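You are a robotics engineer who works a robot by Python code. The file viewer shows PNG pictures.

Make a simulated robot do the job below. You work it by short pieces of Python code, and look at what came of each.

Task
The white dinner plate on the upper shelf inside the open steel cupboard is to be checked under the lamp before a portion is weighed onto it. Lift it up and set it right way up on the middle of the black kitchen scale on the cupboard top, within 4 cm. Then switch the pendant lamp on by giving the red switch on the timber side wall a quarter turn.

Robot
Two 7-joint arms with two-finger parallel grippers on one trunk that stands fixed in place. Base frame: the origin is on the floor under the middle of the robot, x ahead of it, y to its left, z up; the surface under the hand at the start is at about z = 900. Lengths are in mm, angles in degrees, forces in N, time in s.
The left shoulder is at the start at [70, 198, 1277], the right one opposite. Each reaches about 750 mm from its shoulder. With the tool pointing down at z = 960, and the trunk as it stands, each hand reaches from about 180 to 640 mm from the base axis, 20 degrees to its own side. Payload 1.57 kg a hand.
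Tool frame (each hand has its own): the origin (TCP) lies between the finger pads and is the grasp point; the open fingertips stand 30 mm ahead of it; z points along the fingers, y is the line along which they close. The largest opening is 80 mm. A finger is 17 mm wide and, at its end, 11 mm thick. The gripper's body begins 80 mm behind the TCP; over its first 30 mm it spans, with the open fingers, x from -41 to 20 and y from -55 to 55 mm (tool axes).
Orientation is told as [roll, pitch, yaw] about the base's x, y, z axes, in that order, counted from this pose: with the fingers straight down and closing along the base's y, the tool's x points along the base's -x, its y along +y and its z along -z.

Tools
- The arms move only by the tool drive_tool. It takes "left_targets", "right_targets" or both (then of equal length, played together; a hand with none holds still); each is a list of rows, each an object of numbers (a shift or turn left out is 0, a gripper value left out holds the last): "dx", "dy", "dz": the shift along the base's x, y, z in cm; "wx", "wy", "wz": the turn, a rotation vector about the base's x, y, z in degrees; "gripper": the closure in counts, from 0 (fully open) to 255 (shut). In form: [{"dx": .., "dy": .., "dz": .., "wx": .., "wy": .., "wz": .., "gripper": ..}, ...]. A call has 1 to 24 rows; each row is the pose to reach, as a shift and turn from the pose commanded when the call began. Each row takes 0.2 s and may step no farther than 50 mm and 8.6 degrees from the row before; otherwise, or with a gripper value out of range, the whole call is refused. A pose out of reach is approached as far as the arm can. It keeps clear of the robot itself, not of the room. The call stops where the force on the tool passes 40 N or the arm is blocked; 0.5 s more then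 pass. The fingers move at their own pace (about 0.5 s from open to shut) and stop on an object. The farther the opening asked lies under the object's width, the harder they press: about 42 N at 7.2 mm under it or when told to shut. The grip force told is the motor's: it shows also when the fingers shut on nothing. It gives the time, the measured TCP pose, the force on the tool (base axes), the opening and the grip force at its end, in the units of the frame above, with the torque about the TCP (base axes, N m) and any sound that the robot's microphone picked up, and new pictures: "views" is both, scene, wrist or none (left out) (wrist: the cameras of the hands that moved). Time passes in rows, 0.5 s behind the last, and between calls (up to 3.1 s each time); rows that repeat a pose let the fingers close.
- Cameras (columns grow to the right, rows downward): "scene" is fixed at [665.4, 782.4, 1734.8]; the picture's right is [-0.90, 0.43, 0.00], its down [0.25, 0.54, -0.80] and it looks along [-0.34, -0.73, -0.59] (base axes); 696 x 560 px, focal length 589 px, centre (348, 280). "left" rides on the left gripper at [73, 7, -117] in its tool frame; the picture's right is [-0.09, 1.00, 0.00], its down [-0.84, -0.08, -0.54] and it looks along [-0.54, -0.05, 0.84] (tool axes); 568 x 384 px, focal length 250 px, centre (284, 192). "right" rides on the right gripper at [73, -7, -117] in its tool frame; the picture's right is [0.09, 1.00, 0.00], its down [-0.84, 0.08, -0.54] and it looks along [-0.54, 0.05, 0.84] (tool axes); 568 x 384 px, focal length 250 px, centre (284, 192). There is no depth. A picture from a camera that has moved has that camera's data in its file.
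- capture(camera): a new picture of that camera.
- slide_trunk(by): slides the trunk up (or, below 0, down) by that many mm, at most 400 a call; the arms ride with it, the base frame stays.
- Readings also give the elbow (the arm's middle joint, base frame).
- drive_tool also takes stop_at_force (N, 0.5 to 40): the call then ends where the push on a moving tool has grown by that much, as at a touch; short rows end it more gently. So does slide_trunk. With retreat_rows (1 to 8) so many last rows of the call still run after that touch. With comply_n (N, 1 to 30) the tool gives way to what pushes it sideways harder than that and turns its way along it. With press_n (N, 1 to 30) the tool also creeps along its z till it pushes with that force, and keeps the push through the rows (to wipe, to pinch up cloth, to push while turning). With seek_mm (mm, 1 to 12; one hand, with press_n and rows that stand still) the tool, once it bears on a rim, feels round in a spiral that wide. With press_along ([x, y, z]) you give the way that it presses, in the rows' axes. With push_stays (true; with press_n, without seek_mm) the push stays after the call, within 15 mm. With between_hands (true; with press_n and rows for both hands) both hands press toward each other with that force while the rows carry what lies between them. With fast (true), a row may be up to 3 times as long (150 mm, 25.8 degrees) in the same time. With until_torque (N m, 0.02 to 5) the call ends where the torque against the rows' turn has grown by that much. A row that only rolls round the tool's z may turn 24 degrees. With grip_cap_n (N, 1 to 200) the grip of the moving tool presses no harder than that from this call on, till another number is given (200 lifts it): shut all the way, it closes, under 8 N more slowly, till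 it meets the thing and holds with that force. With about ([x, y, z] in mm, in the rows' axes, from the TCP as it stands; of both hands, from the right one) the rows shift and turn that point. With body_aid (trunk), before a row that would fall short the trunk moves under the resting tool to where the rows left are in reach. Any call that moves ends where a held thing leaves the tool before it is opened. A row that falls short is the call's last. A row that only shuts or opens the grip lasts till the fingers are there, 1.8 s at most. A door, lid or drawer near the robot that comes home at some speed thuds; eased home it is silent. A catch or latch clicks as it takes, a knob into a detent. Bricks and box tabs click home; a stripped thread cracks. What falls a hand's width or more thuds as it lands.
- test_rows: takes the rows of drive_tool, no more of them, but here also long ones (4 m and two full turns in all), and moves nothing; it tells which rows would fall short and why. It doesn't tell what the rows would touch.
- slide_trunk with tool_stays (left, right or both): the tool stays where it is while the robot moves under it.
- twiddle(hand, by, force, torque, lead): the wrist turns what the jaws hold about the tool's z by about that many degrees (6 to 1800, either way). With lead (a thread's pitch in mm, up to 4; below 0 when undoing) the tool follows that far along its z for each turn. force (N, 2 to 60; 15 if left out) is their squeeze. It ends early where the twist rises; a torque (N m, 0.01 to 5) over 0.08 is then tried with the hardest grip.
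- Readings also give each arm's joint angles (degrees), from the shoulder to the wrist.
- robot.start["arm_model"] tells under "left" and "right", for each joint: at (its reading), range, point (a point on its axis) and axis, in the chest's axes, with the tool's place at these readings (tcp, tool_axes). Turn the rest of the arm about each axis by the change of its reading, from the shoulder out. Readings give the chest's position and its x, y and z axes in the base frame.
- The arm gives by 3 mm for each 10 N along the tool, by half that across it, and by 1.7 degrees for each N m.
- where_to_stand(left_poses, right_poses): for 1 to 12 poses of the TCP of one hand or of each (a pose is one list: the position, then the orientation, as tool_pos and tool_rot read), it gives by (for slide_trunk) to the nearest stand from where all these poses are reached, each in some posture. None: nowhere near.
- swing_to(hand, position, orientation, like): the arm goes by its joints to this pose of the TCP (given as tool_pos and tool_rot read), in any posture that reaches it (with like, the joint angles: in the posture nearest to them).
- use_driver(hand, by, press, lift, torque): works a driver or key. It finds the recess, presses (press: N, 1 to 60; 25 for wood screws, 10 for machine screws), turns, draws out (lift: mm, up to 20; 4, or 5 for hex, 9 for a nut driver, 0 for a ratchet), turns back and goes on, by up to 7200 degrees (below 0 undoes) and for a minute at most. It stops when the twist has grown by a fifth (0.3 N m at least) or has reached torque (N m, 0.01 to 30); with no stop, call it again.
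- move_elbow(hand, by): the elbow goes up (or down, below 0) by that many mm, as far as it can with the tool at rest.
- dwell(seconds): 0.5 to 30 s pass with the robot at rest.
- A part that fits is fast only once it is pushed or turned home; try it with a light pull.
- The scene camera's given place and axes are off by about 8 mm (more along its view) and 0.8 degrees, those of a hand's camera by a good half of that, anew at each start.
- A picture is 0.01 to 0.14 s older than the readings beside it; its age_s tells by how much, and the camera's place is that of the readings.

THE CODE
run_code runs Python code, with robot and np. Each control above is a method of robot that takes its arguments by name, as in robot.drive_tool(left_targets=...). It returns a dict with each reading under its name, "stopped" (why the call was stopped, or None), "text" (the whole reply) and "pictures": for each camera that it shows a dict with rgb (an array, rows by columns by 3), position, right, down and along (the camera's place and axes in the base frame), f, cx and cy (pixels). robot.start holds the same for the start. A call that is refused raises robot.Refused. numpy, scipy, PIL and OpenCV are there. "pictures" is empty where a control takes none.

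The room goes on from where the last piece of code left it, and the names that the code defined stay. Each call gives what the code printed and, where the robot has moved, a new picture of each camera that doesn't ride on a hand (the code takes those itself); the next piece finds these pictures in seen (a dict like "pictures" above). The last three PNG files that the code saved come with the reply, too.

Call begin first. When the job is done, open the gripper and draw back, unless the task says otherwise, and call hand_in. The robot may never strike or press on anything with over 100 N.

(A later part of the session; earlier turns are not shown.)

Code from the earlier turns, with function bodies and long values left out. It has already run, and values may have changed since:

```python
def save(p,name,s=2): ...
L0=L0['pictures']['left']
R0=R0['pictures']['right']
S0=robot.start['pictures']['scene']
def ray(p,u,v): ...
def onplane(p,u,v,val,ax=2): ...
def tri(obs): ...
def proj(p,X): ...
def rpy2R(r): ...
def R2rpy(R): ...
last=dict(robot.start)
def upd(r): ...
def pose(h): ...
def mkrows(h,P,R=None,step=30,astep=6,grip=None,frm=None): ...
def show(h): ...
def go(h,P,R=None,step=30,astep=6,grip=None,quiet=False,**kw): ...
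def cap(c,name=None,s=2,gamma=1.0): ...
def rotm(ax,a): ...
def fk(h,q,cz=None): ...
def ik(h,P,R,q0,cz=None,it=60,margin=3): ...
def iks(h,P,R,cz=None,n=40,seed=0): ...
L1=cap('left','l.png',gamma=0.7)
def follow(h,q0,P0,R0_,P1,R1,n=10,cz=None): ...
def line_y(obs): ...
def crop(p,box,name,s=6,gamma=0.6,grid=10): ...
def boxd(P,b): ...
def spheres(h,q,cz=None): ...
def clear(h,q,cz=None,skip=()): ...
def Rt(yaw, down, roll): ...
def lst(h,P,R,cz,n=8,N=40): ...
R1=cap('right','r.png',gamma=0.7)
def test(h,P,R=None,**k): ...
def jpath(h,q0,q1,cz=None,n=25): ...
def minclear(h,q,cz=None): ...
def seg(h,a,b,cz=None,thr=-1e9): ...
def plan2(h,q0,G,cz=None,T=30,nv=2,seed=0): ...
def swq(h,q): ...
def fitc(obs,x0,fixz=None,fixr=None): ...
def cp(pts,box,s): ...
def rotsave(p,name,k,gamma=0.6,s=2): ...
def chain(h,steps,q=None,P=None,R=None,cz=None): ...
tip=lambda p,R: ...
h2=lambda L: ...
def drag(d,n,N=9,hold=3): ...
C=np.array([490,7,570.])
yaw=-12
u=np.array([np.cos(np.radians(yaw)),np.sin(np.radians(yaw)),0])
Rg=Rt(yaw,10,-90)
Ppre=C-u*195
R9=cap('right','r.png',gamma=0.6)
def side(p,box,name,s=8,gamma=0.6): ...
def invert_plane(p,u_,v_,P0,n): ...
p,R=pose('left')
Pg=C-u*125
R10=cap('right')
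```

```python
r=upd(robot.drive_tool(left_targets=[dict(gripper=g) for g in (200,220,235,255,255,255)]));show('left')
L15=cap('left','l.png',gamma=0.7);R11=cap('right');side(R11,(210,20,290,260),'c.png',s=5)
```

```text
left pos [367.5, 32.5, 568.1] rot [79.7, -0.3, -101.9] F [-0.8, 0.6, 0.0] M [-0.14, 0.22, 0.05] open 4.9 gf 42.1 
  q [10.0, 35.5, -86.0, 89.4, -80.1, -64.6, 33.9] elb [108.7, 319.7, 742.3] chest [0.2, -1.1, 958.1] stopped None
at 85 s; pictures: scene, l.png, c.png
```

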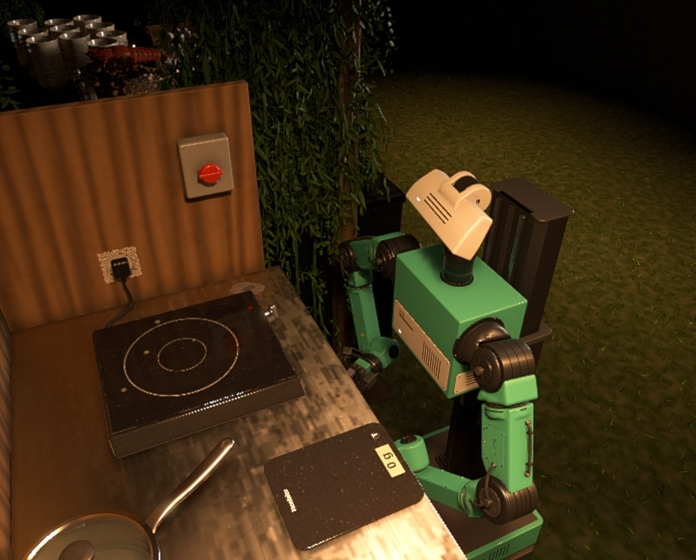

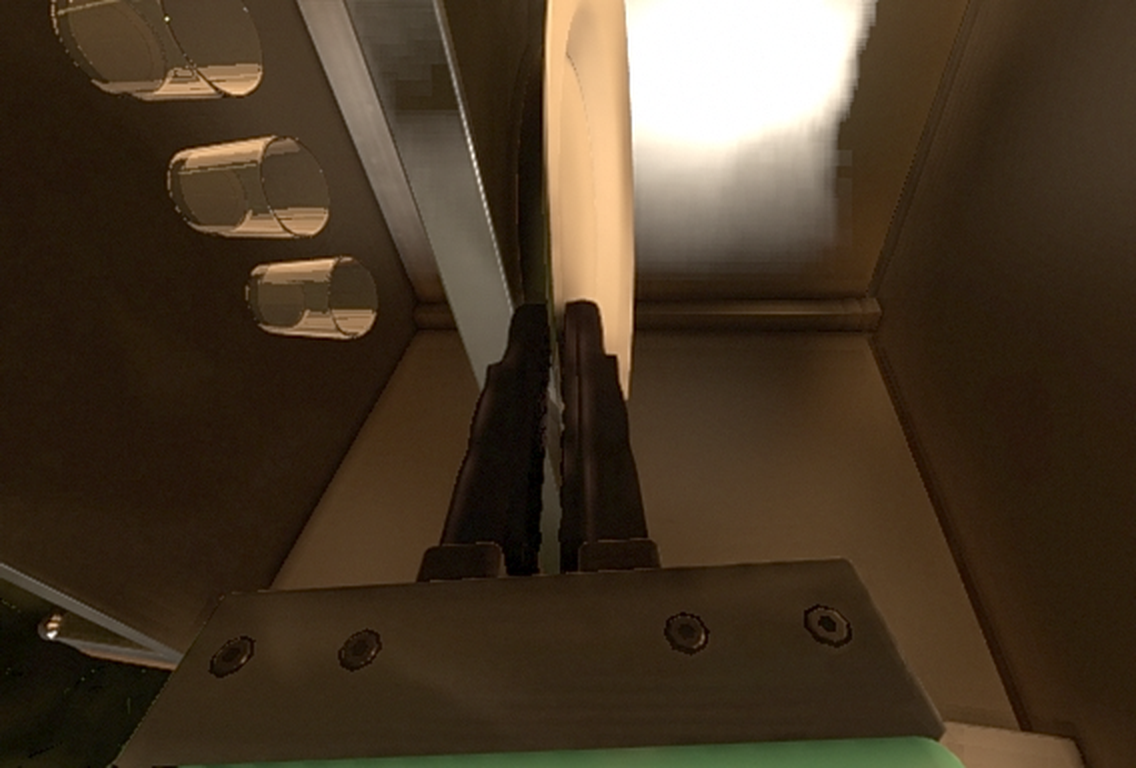

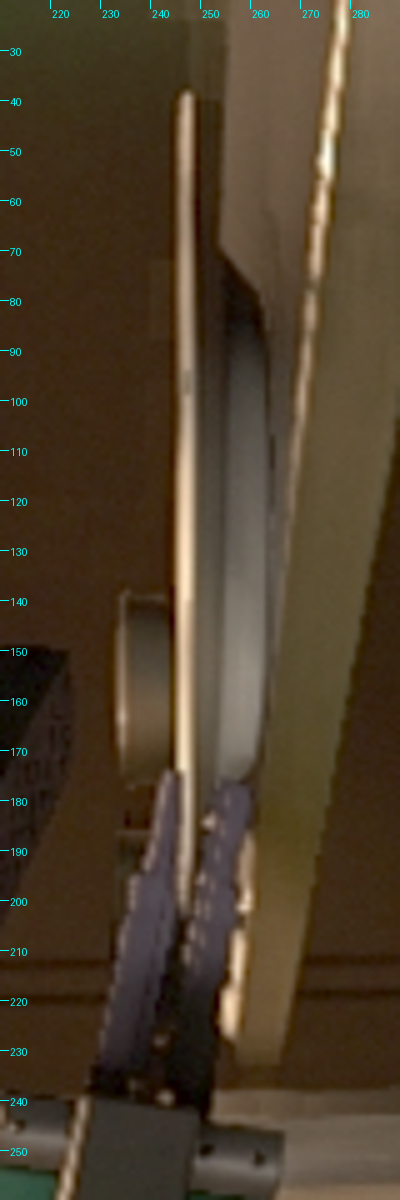

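```python
p,R=pose('left')
r=go('left',p+[0,0,25],Rt(yaw,8.5,-90),step=3)
r=upd(robot.dwell(seconds=1.5));show('left')
L16=cap('left','l.png',gamma=0.7);R12=cap('right');side(R12,(190,20,290,260),'c.png',s=5)
```

```text
left pos [366.6, 32.2, 592.4] rot [81.5, 0.3, -102.1] F [0.4, 0.4, -6.6] M [0.19, 0.75, -0.01] open 4.9 gf 41.8 
  q [9.7, 37.8, -85.2, 94.9, -80.2, -65.5, 30.2] elb [109.5, 327.5, 744.6] chest [1.7, -0.9, 957.9] stopped None
left pos [366.6, 32.3, 592.2] rot [81.5, 0.3, -102.1] F [0.5, 0.0, -6.1] M [0.21, 0.69, 0.01] open 4.9 gf 42.0 
  q [9.7, 37.8, -85.2, 94.9, -80.2, -65.5, 30.2] elb [109.5, 327.5, 744.6] chest [1.7, -0.9, 957.9] stopped None
at 89 s; pictures: scene, l.png, c.png
```

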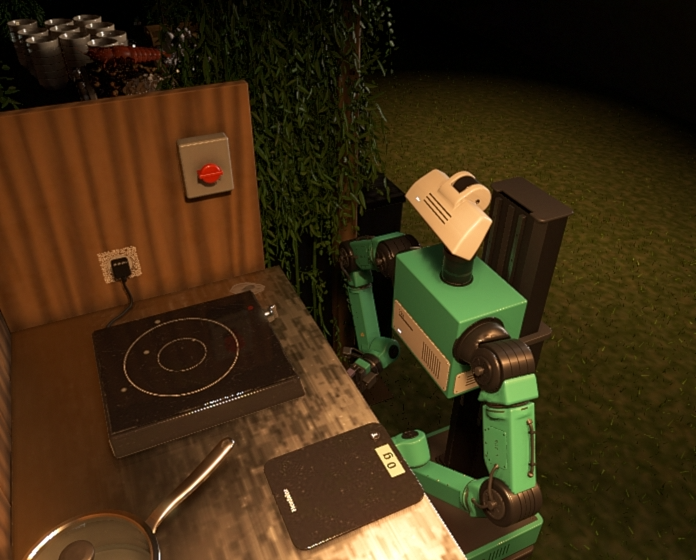

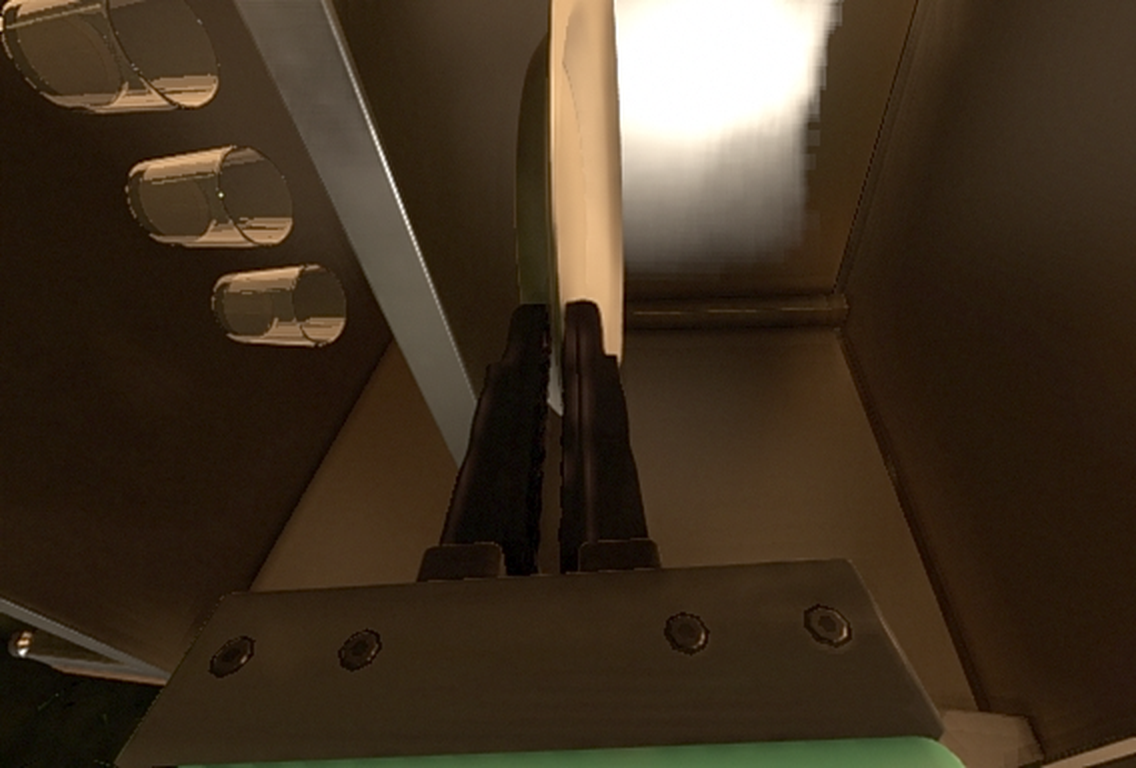

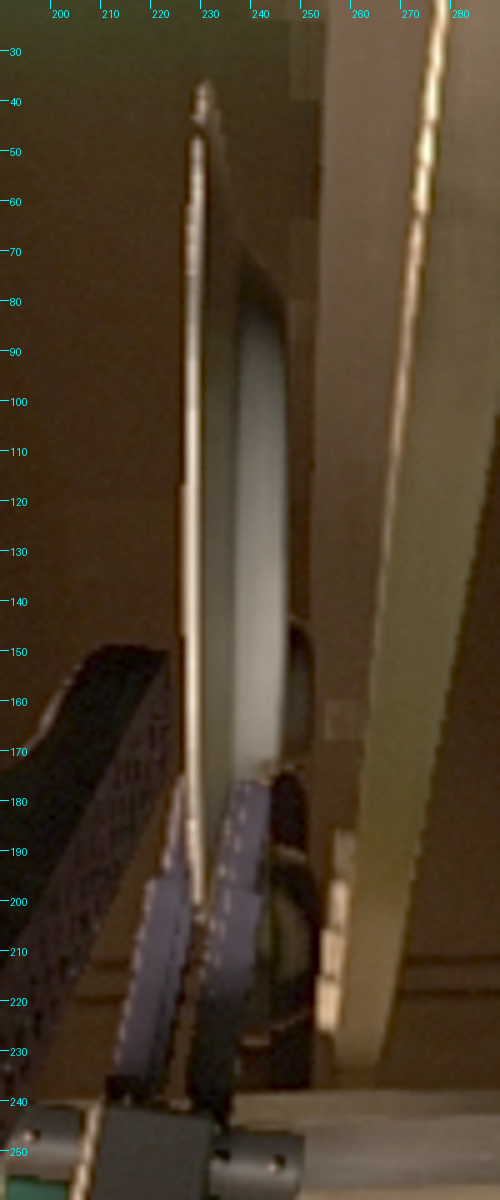

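```python
def plate_pose(c,yw,dn=8.5):
    uu=np.array([np.cos(np.radians(yw)),np.sin(np.radians(yw)),0]);return np.array(c,float)-125*uu,Rt(yw,dn,-90)
cz=last['chest position'][2]
chain('left',[(*plate_pose([390,45,600],-25),cz),(*plate_pose([270,80,600],-45),cz),(*plate_pose([152,90,600],-60),cz),(*plate_pose([152,90,1000],-60),cz+400),(*plate_pose([290,220,1000],-35),cz+400),(*plate_pose([427,266,985],-15),cz+400),(*plate_pose([427,266,943],-15),cz+400)])
for uv in [(425,325),(652,313),(657,535),(468,546)]: print('sc',onplane(L1,uv[0]/2,uv[1]/2,920))
print(tri([(L1,456/2,362/2),(L0,728/2,142/2),(S0,751/2,872/2),(R1,1054/2,213/2)]),tri([(L1,560/2,528/2),(L0,762/2,291/2),(R0,1085/2,300/2),(S0,580/2,1001/2),(R1,1010/2,363/2)]))
crop(L1,(200,140,350,290),'c.png',s=7,gamma=0.8)
```

```text
[277.  98. 600.] 957.9 True [  8.  62. -94. 106. -98. -64.  47.] e [ 88. 405. 816.] w [ 88. 186. 631.] (103, 'col', 'wrist')
[182. 168. 600.] 957.9 True [  11.   80. -102.  103. -128.  -67.   72.] e [ 77. 439. 887.] w [ 35. 315. 631.] (105, 'col', 'wrist')
[ 89. 198. 600.] 957.9 True [   9.   83. -106.   96. -146.  -75.   77.] e [ 70. 443. 900.] w [-14. 378. 631.] (143, 'col', 'upper')
[  89.  198. 1000.] 1357.9 True [   9.   83. -106.   96. -146.  -75.   77.] e [  70.  443. 1300.] w [ -14.  378. 1031.] (143, 'col', 'upper')
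[ 188.  292. 1000.] 1357.9 True [   9.   86. -104.   89. -123.  -83.   85.] e [  70.  445. 1312.] w [  17.  411. 1031.] (143, 'col', 'upper')
[306. 298. 985.] 1357.9 True [  14.   80.  -97.   92. -101.  -72.   80.] e [  83.  439. 1289.] w [ 106.  352. 1016.] (95, 'scale', 'body')
[306. 298. 943.] 1357.9 True [  13.   71.  -98.   80. -100.  -74.   82.] e [  90.  425. 1251.] w [106. 352. 974.] (83, 'top', 'body')
sc [312.  200.4 920. ]
sc [317.  349.3 920. ]
sc [530.8 353.5 920. ]
sc [530.1 185.1 920. ]
(array([342.4, 213.5, 919.8]), array([1.2, 1. , 1.7, 1.7])) (array([517.8, 268.7, 920.1]), array([2.5, 0.8, 1.2, 3.7, 3.5]))
at 89 s; pictures: c.png
```

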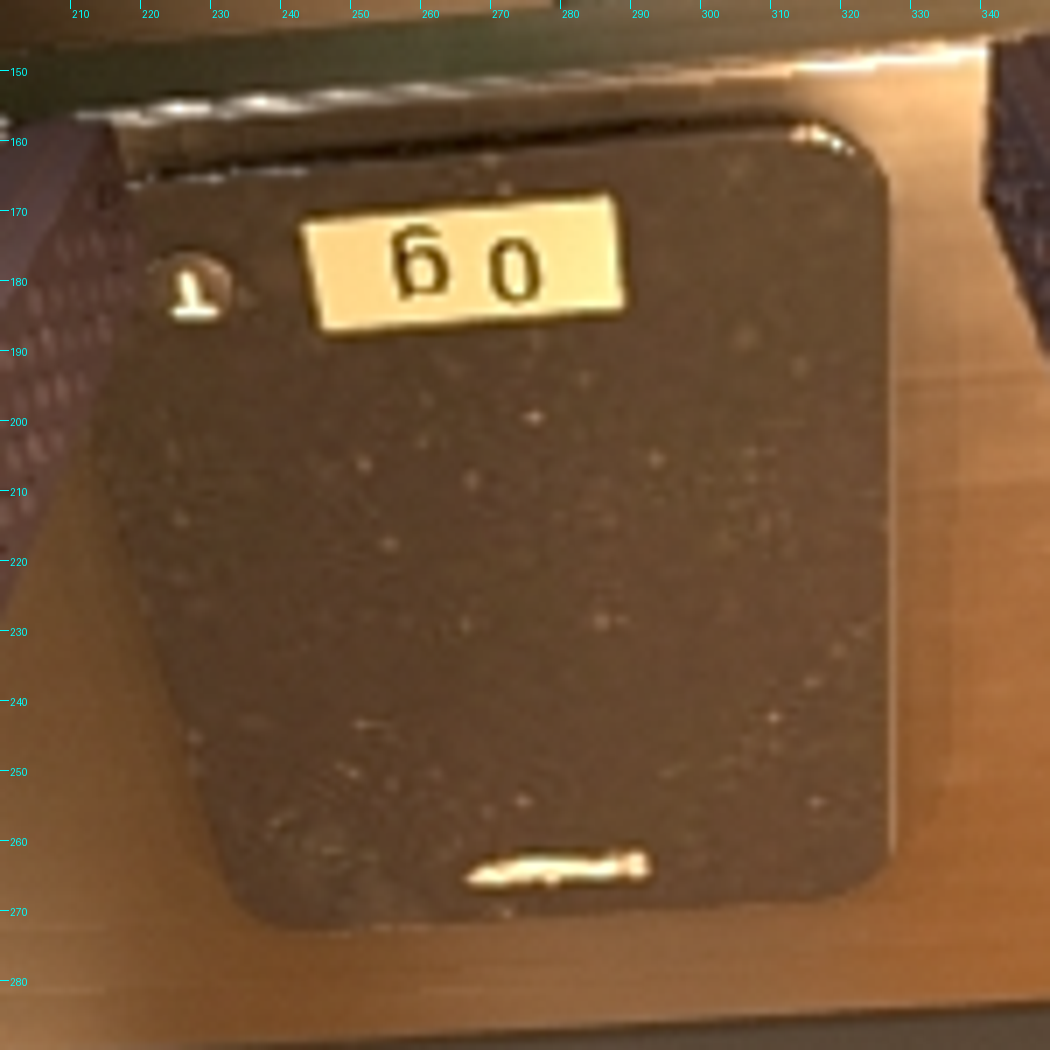

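```python
print('edge',onplane(L1,280,152,900),onplane(L1,100,166,900))
def carry(way,n,ease=True,**kw):
    # way: list of (center,yaw); smooth path through them from the present pose
    from scipy.interpolate import PchipInterpolator
    p0,R0_=pose('left');y0=np.degrees(np.arctan2(R0_[1,2],R0_[0,2]));d0=-np.degrees(np.arcsin(R0_[2,2]))
    c0=p0+125*np.array([np.cos(np.radians(y0)),np.sin(np.radians(y0)),0])
    K=np.array([np.r_[c0,y0]]+[np.r_[c,y] for c,y in way])
    s=np.r_[0,np.cumsum(np.linalg.norm(np.diff(K*[1,1,1,2],axis=0),axis=1))];f=PchipInterpolator(s/s[-1],K)
    rows=[]
    for i in range(1,n+1):
        t=i/n;t=0.5*t+0.5*(0.5-0.5*np.cos(np.pi*t)) if ease else t
        k=f(t);P=k[:3]-125*np.array([np.cos(np.radians(k[3])),np.sin(np.radians(k[3])),0]);d=(P-p0)/10
        rows.append(dict(dx=float(d[0]),dy=float(d[1]),dz=float(d[2]),wz=float(k[3]-y0)))
    t=robot.test_rows(left_targets=rows)['text']
    if 'every row' not in t: print(t);return None
    r=upd(robot.drive_tool(left_targets=rows,**kw));show('left');print(clear('left',last['left_joint angles']));return r
r=carry([([400,40,602],-24),([330,68,604],-36)],20)
L17=cap('left','l.png',gamma=0.7);R13=cap('right','r.png',gamma=0.6)
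```

```text
edge [314.  289.3 900. ] [312.1  32.8 900. ]
left pos [229.3, 141.8, 606.1] rot [81.6, 0.3, -126.0] F [0.1, 0.0, -5.8] M [0.45, 0.57, -0.02] open 4.9 gf 41.6 
  q [9.4, 75.2, -97.3, 106.7, -115.1, -63.9, 62.3] elb [79.8, 434.9, 867.7] chest [1.1, -0.8, 957.9] stopped None
(137, 'col', 'wrist')
at 94 s; pictures: scene, l.png, r.png
```

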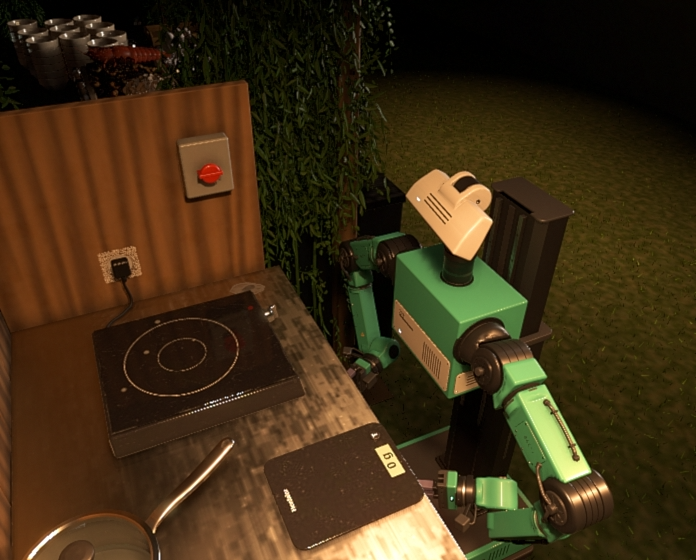

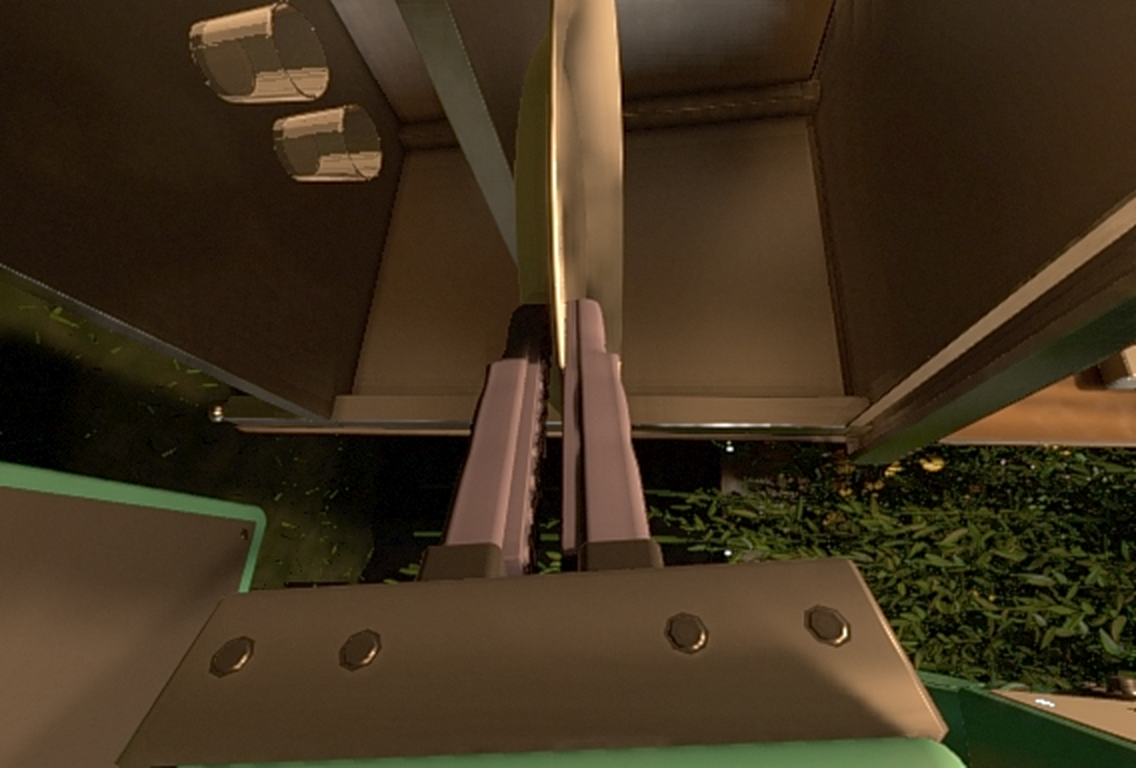

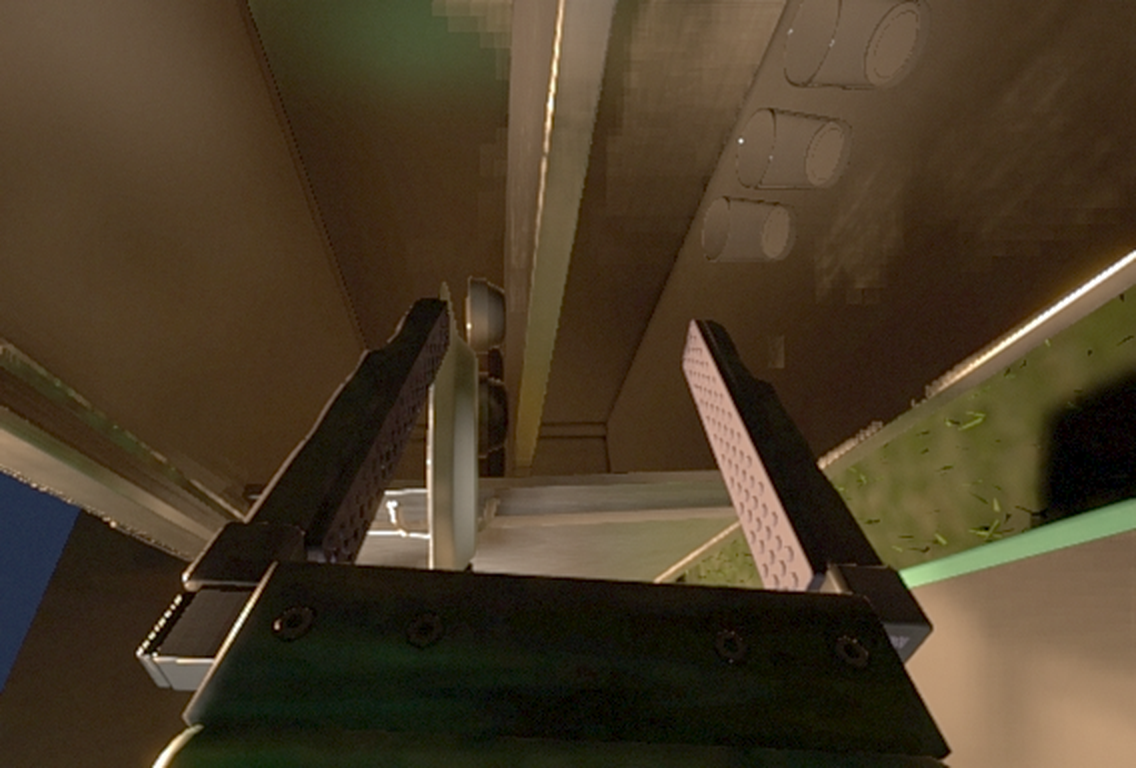

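```python
r=carry([([240,90,605],-49),([155,105,605],-60)],20)
L18=cap('left','l.png',gamma=0.7)
S2=cap('scene');crop(S2,(340,330,600,560),'c.png',s=4,gamma=0.5,grid=50)
p,R=pose('left');print('centre',p+125*np.array([.5,-.866,0]))
```

```text
left pos [93.1, 214.8, 605.6] rot [81.7, 0.0, -149.9] F [-0.2, 0.6, -5.8] M [0.65, 0.37, 0.01] open 4.9 gf 42.1 
  q [6.5, 84.9, -103.2, 95.0, -147.2, -76.6, 78.8] elb [69.6, 445.5, 908.0] chest [0.6, -0.5, 957.9] stopped None
(143, 'col', 'upper')
centre [155.6 106.6 605.6]
at 99 s; pictures: scene, l.png, c.png
```

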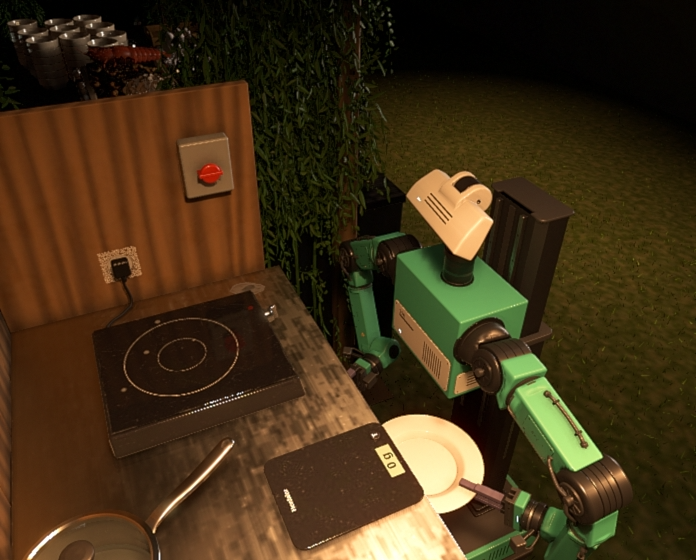

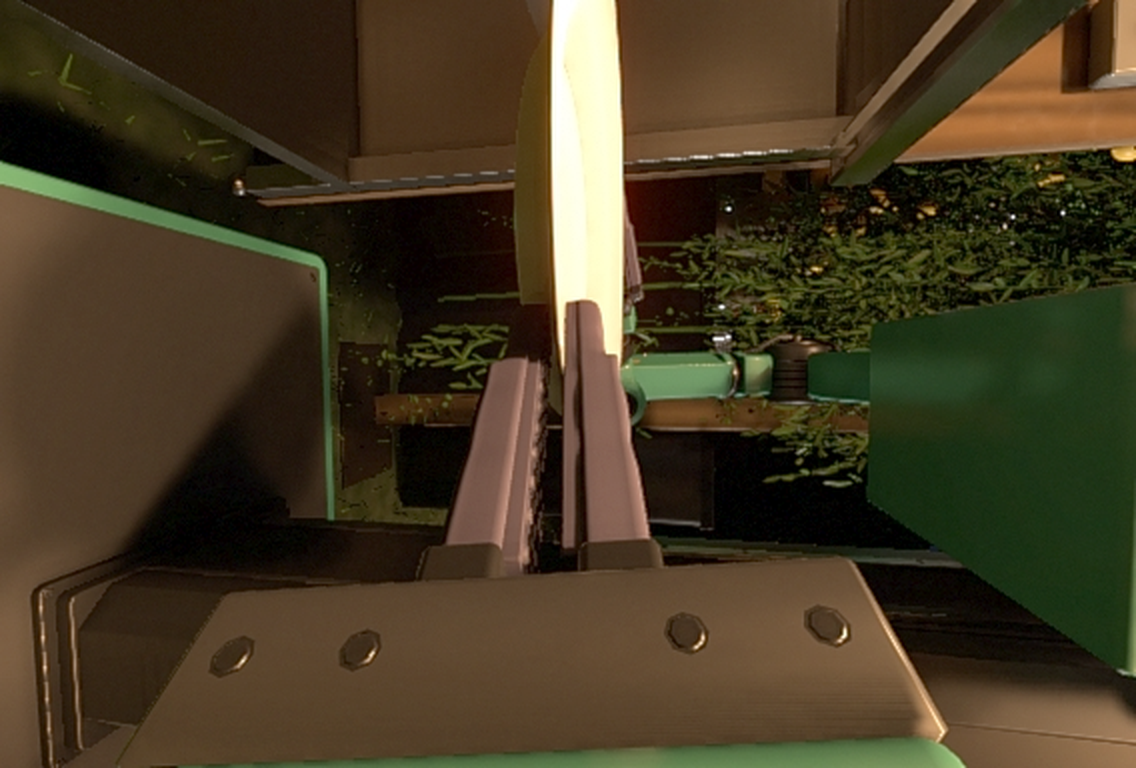

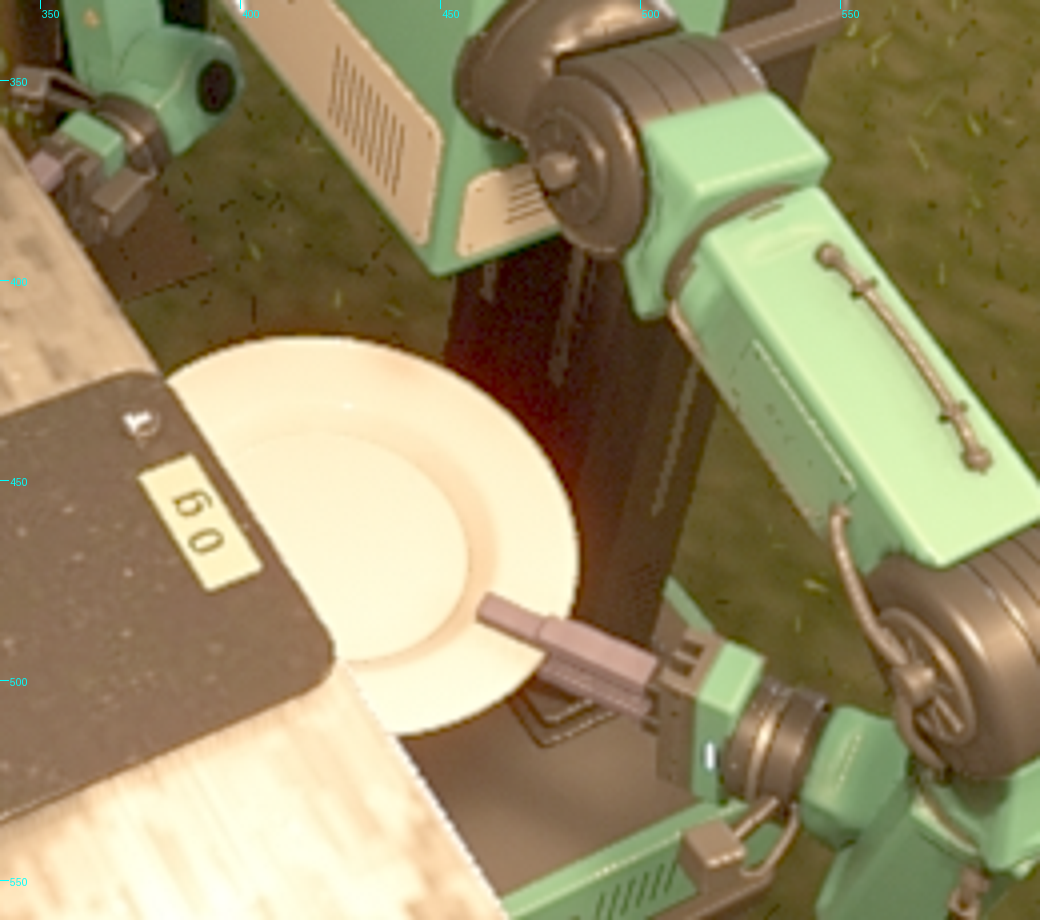

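```python
r=upd(robot.slide_trunk(by=190,stop_at_force=6));show('left');show('right')
S3=cap('scene')
if not r['stopped']:
    r=upd(robot.slide_trunk(by=190,stop_at_force=6));show('left');show('right')
L19=cap('left','l.png',gamma=0.8)
```

```text
left pos [92.4, 214.3, 795.0] rot [81.7, 0.0, -149.9] F [0.0, 0.9, -6.8] M [0.66, 0.36, -0.05] open 4.9 gf 41.7 
  q [3.8, 85.5, -100.3, 95.6, -147.6, -76.5, 79.0] elb [67.8, 444.3, 1100.0] chest [0.9, 1.4, 1144.2] stopped None
right pos [233.8, -190.5, 742.1] rot [-82.0, -0.1, 115.0] F [0.2, -0.6, 0.5] M [0.0, -0.02, 0.0] open 80.0 gf 0.1 
  q [0.4, 66.8, -91.4, 90.5, -109.8, -73.8, 67.2] elb [68.8, -415.9, 1021.8] chest [0.9, 1.4, 1144.2] stopped None
left pos [91.8, 214.8, 984.3] rot [81.7, 0.0, -149.9] F [-0.3, 0.6, -5.8] M [0.68, 0.39, 0.0] open 4.9 gf 42.4 
  q [4.5, 85.5, -101.0, 95.5, -147.5, -76.6, 78.9] elb [68.9, 445.8, 1288.0] chest [-0.3, 0.8, 1334.8] stopped None
right pos [234.7, -189.6, 931.1] rot [-82.1, -0.1, 115.0] F [0.2, -0.2, 0.1] M [0.03, 0.04, 0.01] open 80.0 gf 0.0 
  q [0.9, 66.6, -92.1, 90.5, -109.6, -74.0, 67.1] elb [73.1, -416.4, 1213.3] chest [-0.3, 0.8, 1334.8] stopped None
at 124 s; pictures: scene, l.png
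```

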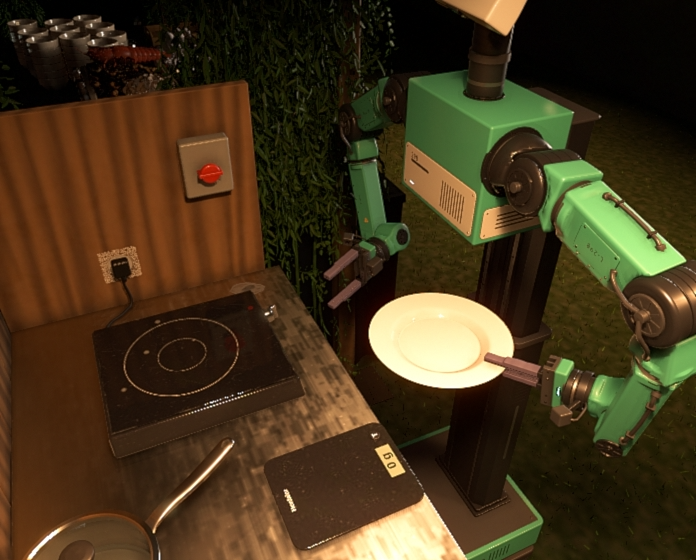

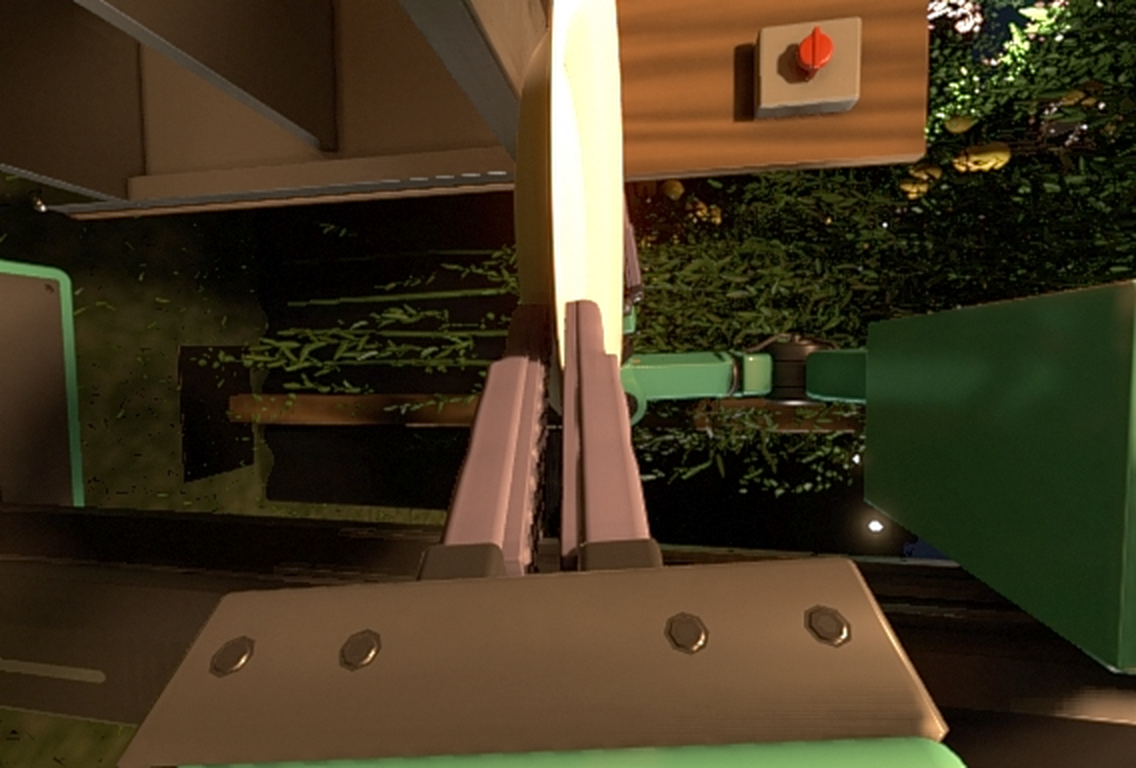

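```python
r=carry([([215,175,985],-47),([320,240,982],-30),([425,268,972],-15)],24)
test('right',[240,-20,915],Rt(45,6,90))
go('right',[240,-20,915],Rt(45,6,90),step=20)
R14=cap('right','r.png',gamma=0.8)
S4=cap('scene');crop(S4,(220,370,500,560),'c.png',s=4,gamma=1,grid=20)
```

```text
left pos [305.9, 299.8, 971.8] rot [81.5, 0.1, -105.0] F [-0.1, -1.3, -5.6] M [0.19, 0.73, -0.01] open 4.9 gf 42.2 
  q [14.0, 81.4, -96.9, 93.7, -100.9, -72.0, 79.4] elb [83.1, 442.6, 1273.7] chest [1.4, 1.2, 1338.2] stopped None
(92, 'scale', 'body')
  T: every row is in reach
right pos [239.2, -20.6, 915.8] rot [-84.3, 0.0, 134.7] F [-0.5, -1.0, -1.0] M [0.02, -0.01, -0.04] open 80.0 gf 0.0 
  q [9.3, 46.9, -93.1, 85.4, -119.9, -55.7, 61.8] elb [97.6, -361.4, 1149.4] chest [1.7, 2.3, 1338.2] stopped None
at 132 s; pictures: scene, r.png, c.png
```

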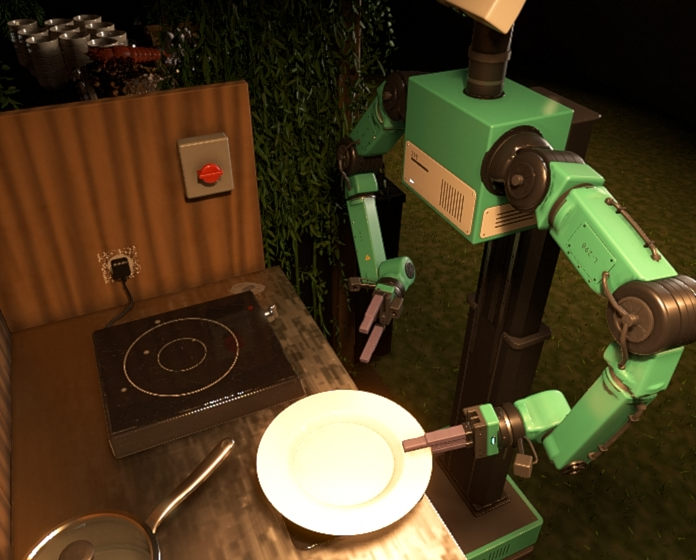

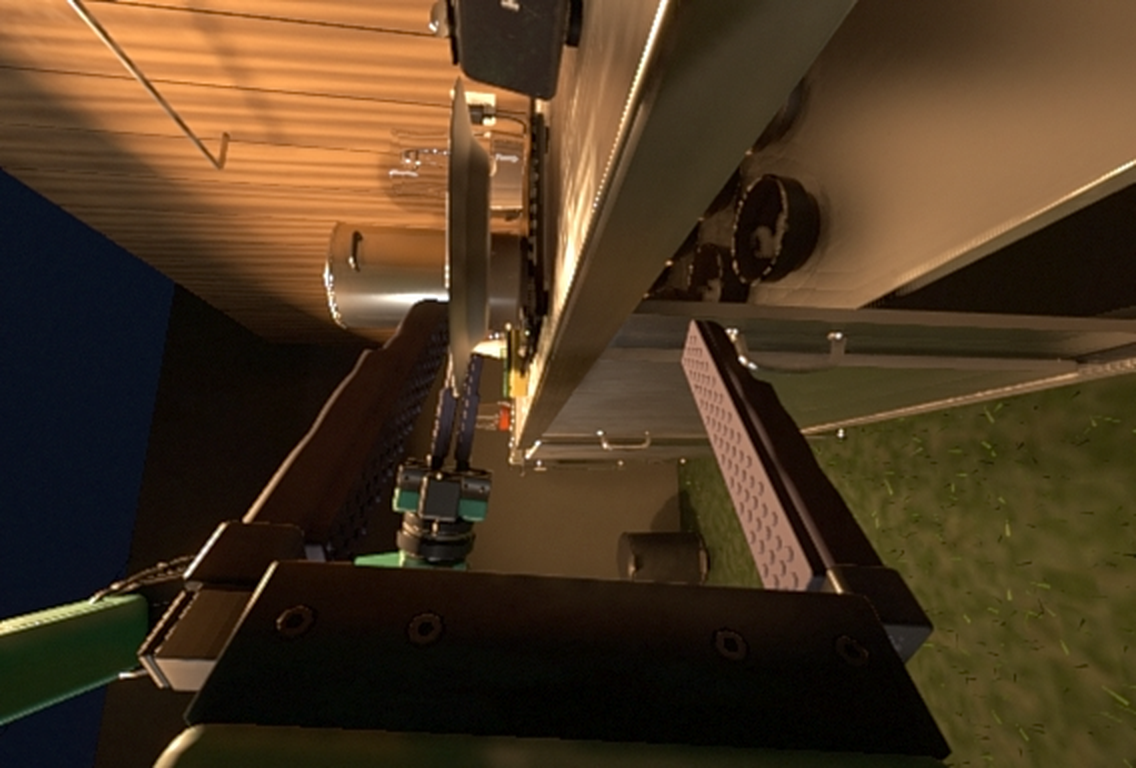

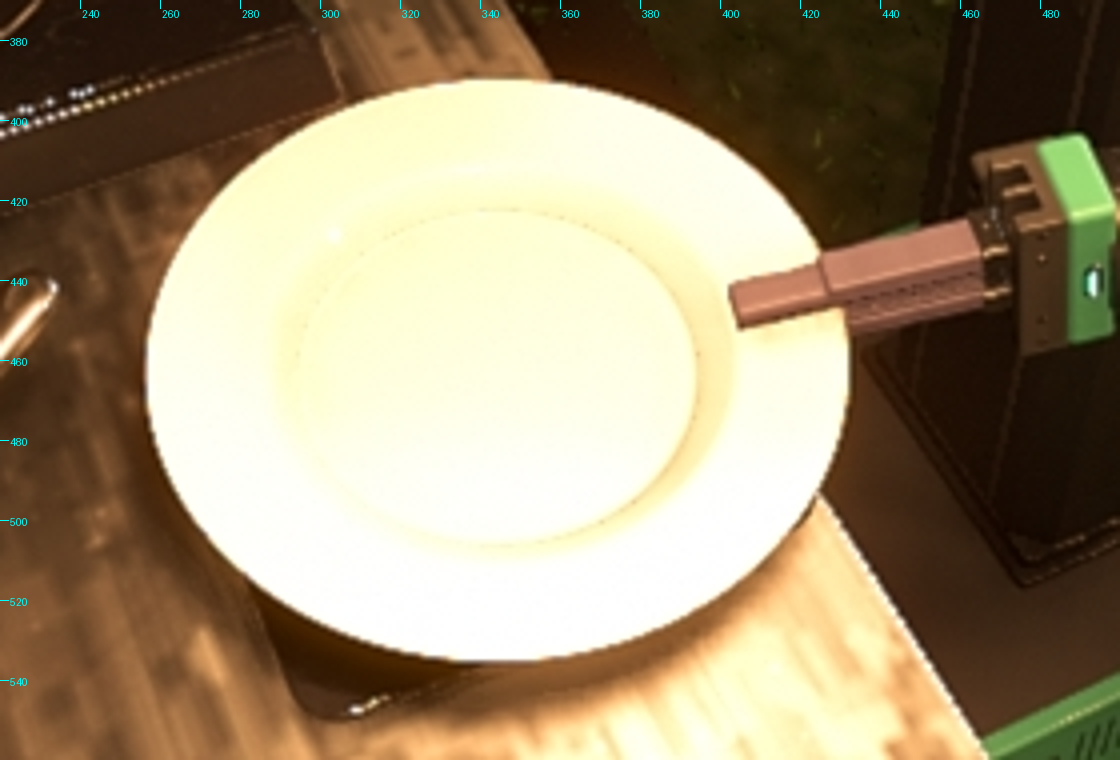

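```python
rimS=cp([(146,370),(170,270),(250,170),(370,100),(510,79),(650,107),(770,190),(850,370),(815,490),(720,590),(600,650),(490,660),(350,635),(240,565),(170,470)],(220,370),4)
print(fitc([(S4,rimS)],[425,268,975,133],fixz=975))
p,R=pose('left')
go('left',[p[0],p[1],953],R,step=4)
p,R=pose('left')
r=go('left',p+[0,0,-16],R,step=1,stop_at_force=3)
r=upd(robot.dwell(seconds=1));show('left')
R15=cap('right');crop(R15,(200,20,300,260),'c.png',s=5,gamma=0.6)
```

```text
(array([425. , 260.9, 975. , 134.1]), np.float64(0.5046342501243145))
left pos [305.4, 299.7, 954.9] rot [81.5, 0.1, -105.0] F [0.1, -0.2, -7.3] M [0.19, 0.74, 0.02] open 4.9 gf 42.0 
  q [13.2, 77.6, -96.9, 89.1, -100.8, -73.0, 80.0] elb [86.4, 434.8, 1261.4] chest [1.7, 2.1, 1338.2] stopped None
left pos [304.1, 299.5, 939.2] rot [82.0, -0.2, -104.9] F [1.5, 1.2, -2.9] M [-0.06, 0.48, 0.08] open 4.9 gf 42.6 
  q [12.5, 73.9, -96.8, 84.5, -100.7, -74.2, 81.2] elb [88.5, 431.0, 1242.6] chest [1.3, 2.2, 1338.3] stopped stopped in row 16 (left hand): the force on the tool changed by as much as was asked; the commanded pose now lies on the row's line, as far along as the tool got
left pos [304.0, 299.5, 939.1] rot [82.1, -0.2, -104.9] F [-0.8, 0.6, -1.9] M [-0.1, 0.51, 0.09] open 4.8 gf 42.0 
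  q [12.5, 73.9, -96.8, 84.5, -100.7, -74.2, 81.2] elb [88.5, 431.0, 1242.6] chest [1.3, 2.2, 1338.3] stopped None
at 139 s; pictures: scene, c.png
```

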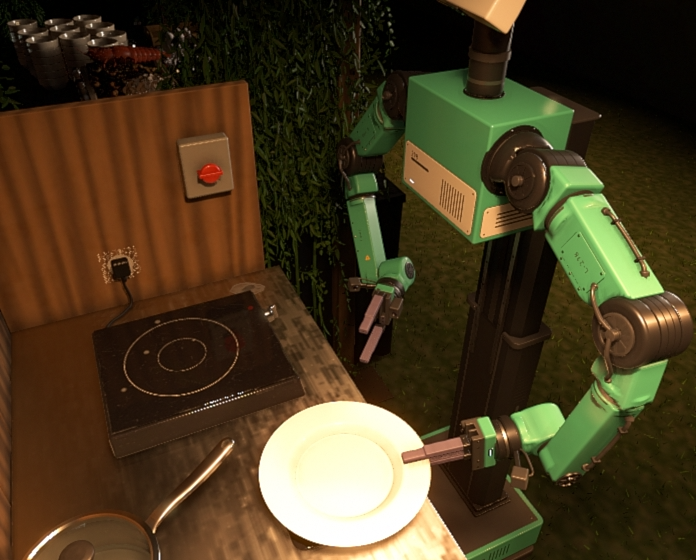

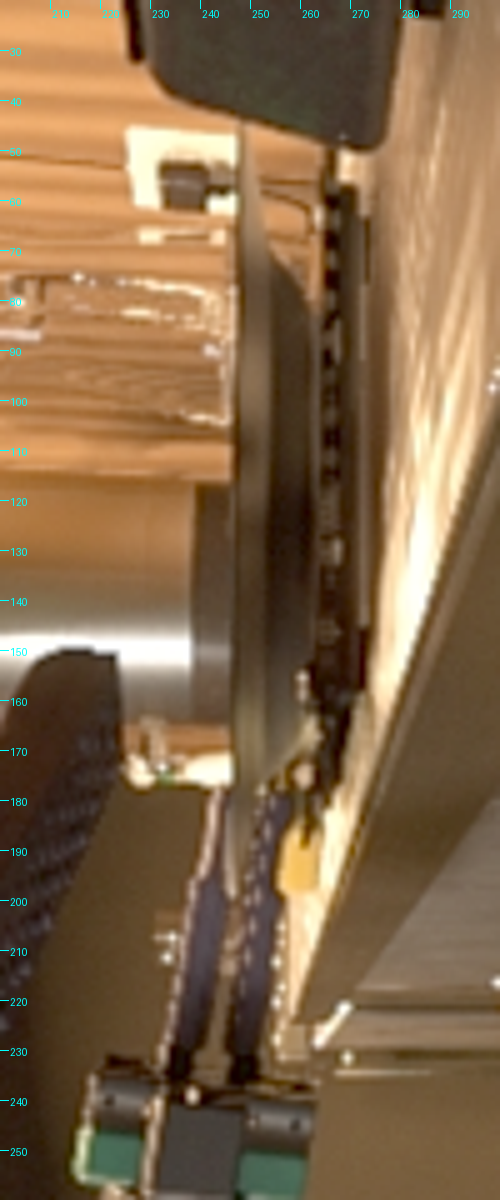

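```python
for k in range(3):
    a=np.array([-0.533,0.845,0])*0.8
    rows=[dict(wx=float(a[0]*t),wy=float(a[1]*t)) for t in(0.5,1,1,1,1)]
    r=upd(robot.drive_tool(left_targets=rows,about=[56,-73,-22]));show('left')
    M=np.array(last['left_moment']);
    if M[1]<0.2:break
```

```text
left pos [305.7, 299.9, 939.5] rot [81.5, -0.5, -105.2] F [0.3, -0.5, -3.5] M [0.0, 0.47, -0.05] open 4.8 gf 41.7 
  q [12.8, 74.6, -96.8, 85.0, -101.0, -73.4, 81.6] elb [85.4, 430.3, 1245.1] chest [1.2, 2.1, 1338.2] stopped None
left pos [306.0, 300.5, 939.0] rot [81.4, -0.9, -105.4] F [0.7, -1.1, -3.6] M [0.03, 0.23, -0.1] open 4.8 gf 42.4 
  q [12.9, 74.7, -96.8, 84.9, -101.3, -73.1, 82.4] elb [86.8, 431.5, 1245.0] chest [1.5, 1.8, 1338.2] stopped None
left pos [306.6, 300.4, 940.9] rot [80.9, -1.4, -105.4] F [-1.1, 0.3, -3.2] M [0.14, 0.21, 0.02] open 4.8 gf 42.0 
  q [13.1, 75.2, -96.8, 85.5, -101.3, -72.4, 82.8] elb [85.6, 432.4, 1249.6] chest [1.4, 1.1, 1339.4] stopped None
at 142 s; pictures: scene
```

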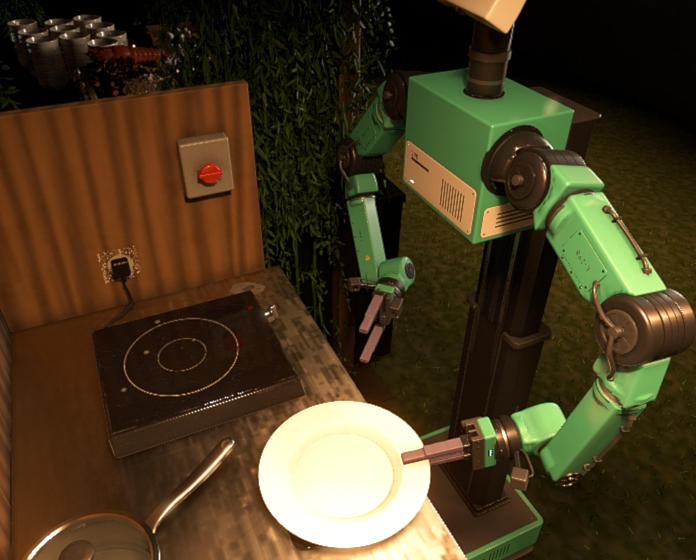

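```python
r=upd(robot.drive_tool(left_targets=[dict(dz=-0.08),dict(dz=-0.08),dict(dz=-0.08,gripper=220),dict(dz=-0.08),dict(dz=-0.08),dict(dz=-0.08)]));show('left')
R16=cap('right');crop(R16,(200,20,300,260),'c.png',s=5,gamma=0.6)
L20=cap('left','l.png',gamma=1)
```

```text
left pos [305.0, 298.9, 938.9] rot [80.2, -1.6, -105.3] F [-1.5, -0.4, 3.7] M [-0.04, -0.11, -0.06] open 10.2 gf 0.0 
  q [13.2, 75.4, -96.8, 85.8, -101.1, -71.6, 82.9] elb [89.0, 434.5, 1250.8] chest [0.1, 0.5, 1339.6] stopped None
at 144 s; pictures: scene, c.png, l.png
```

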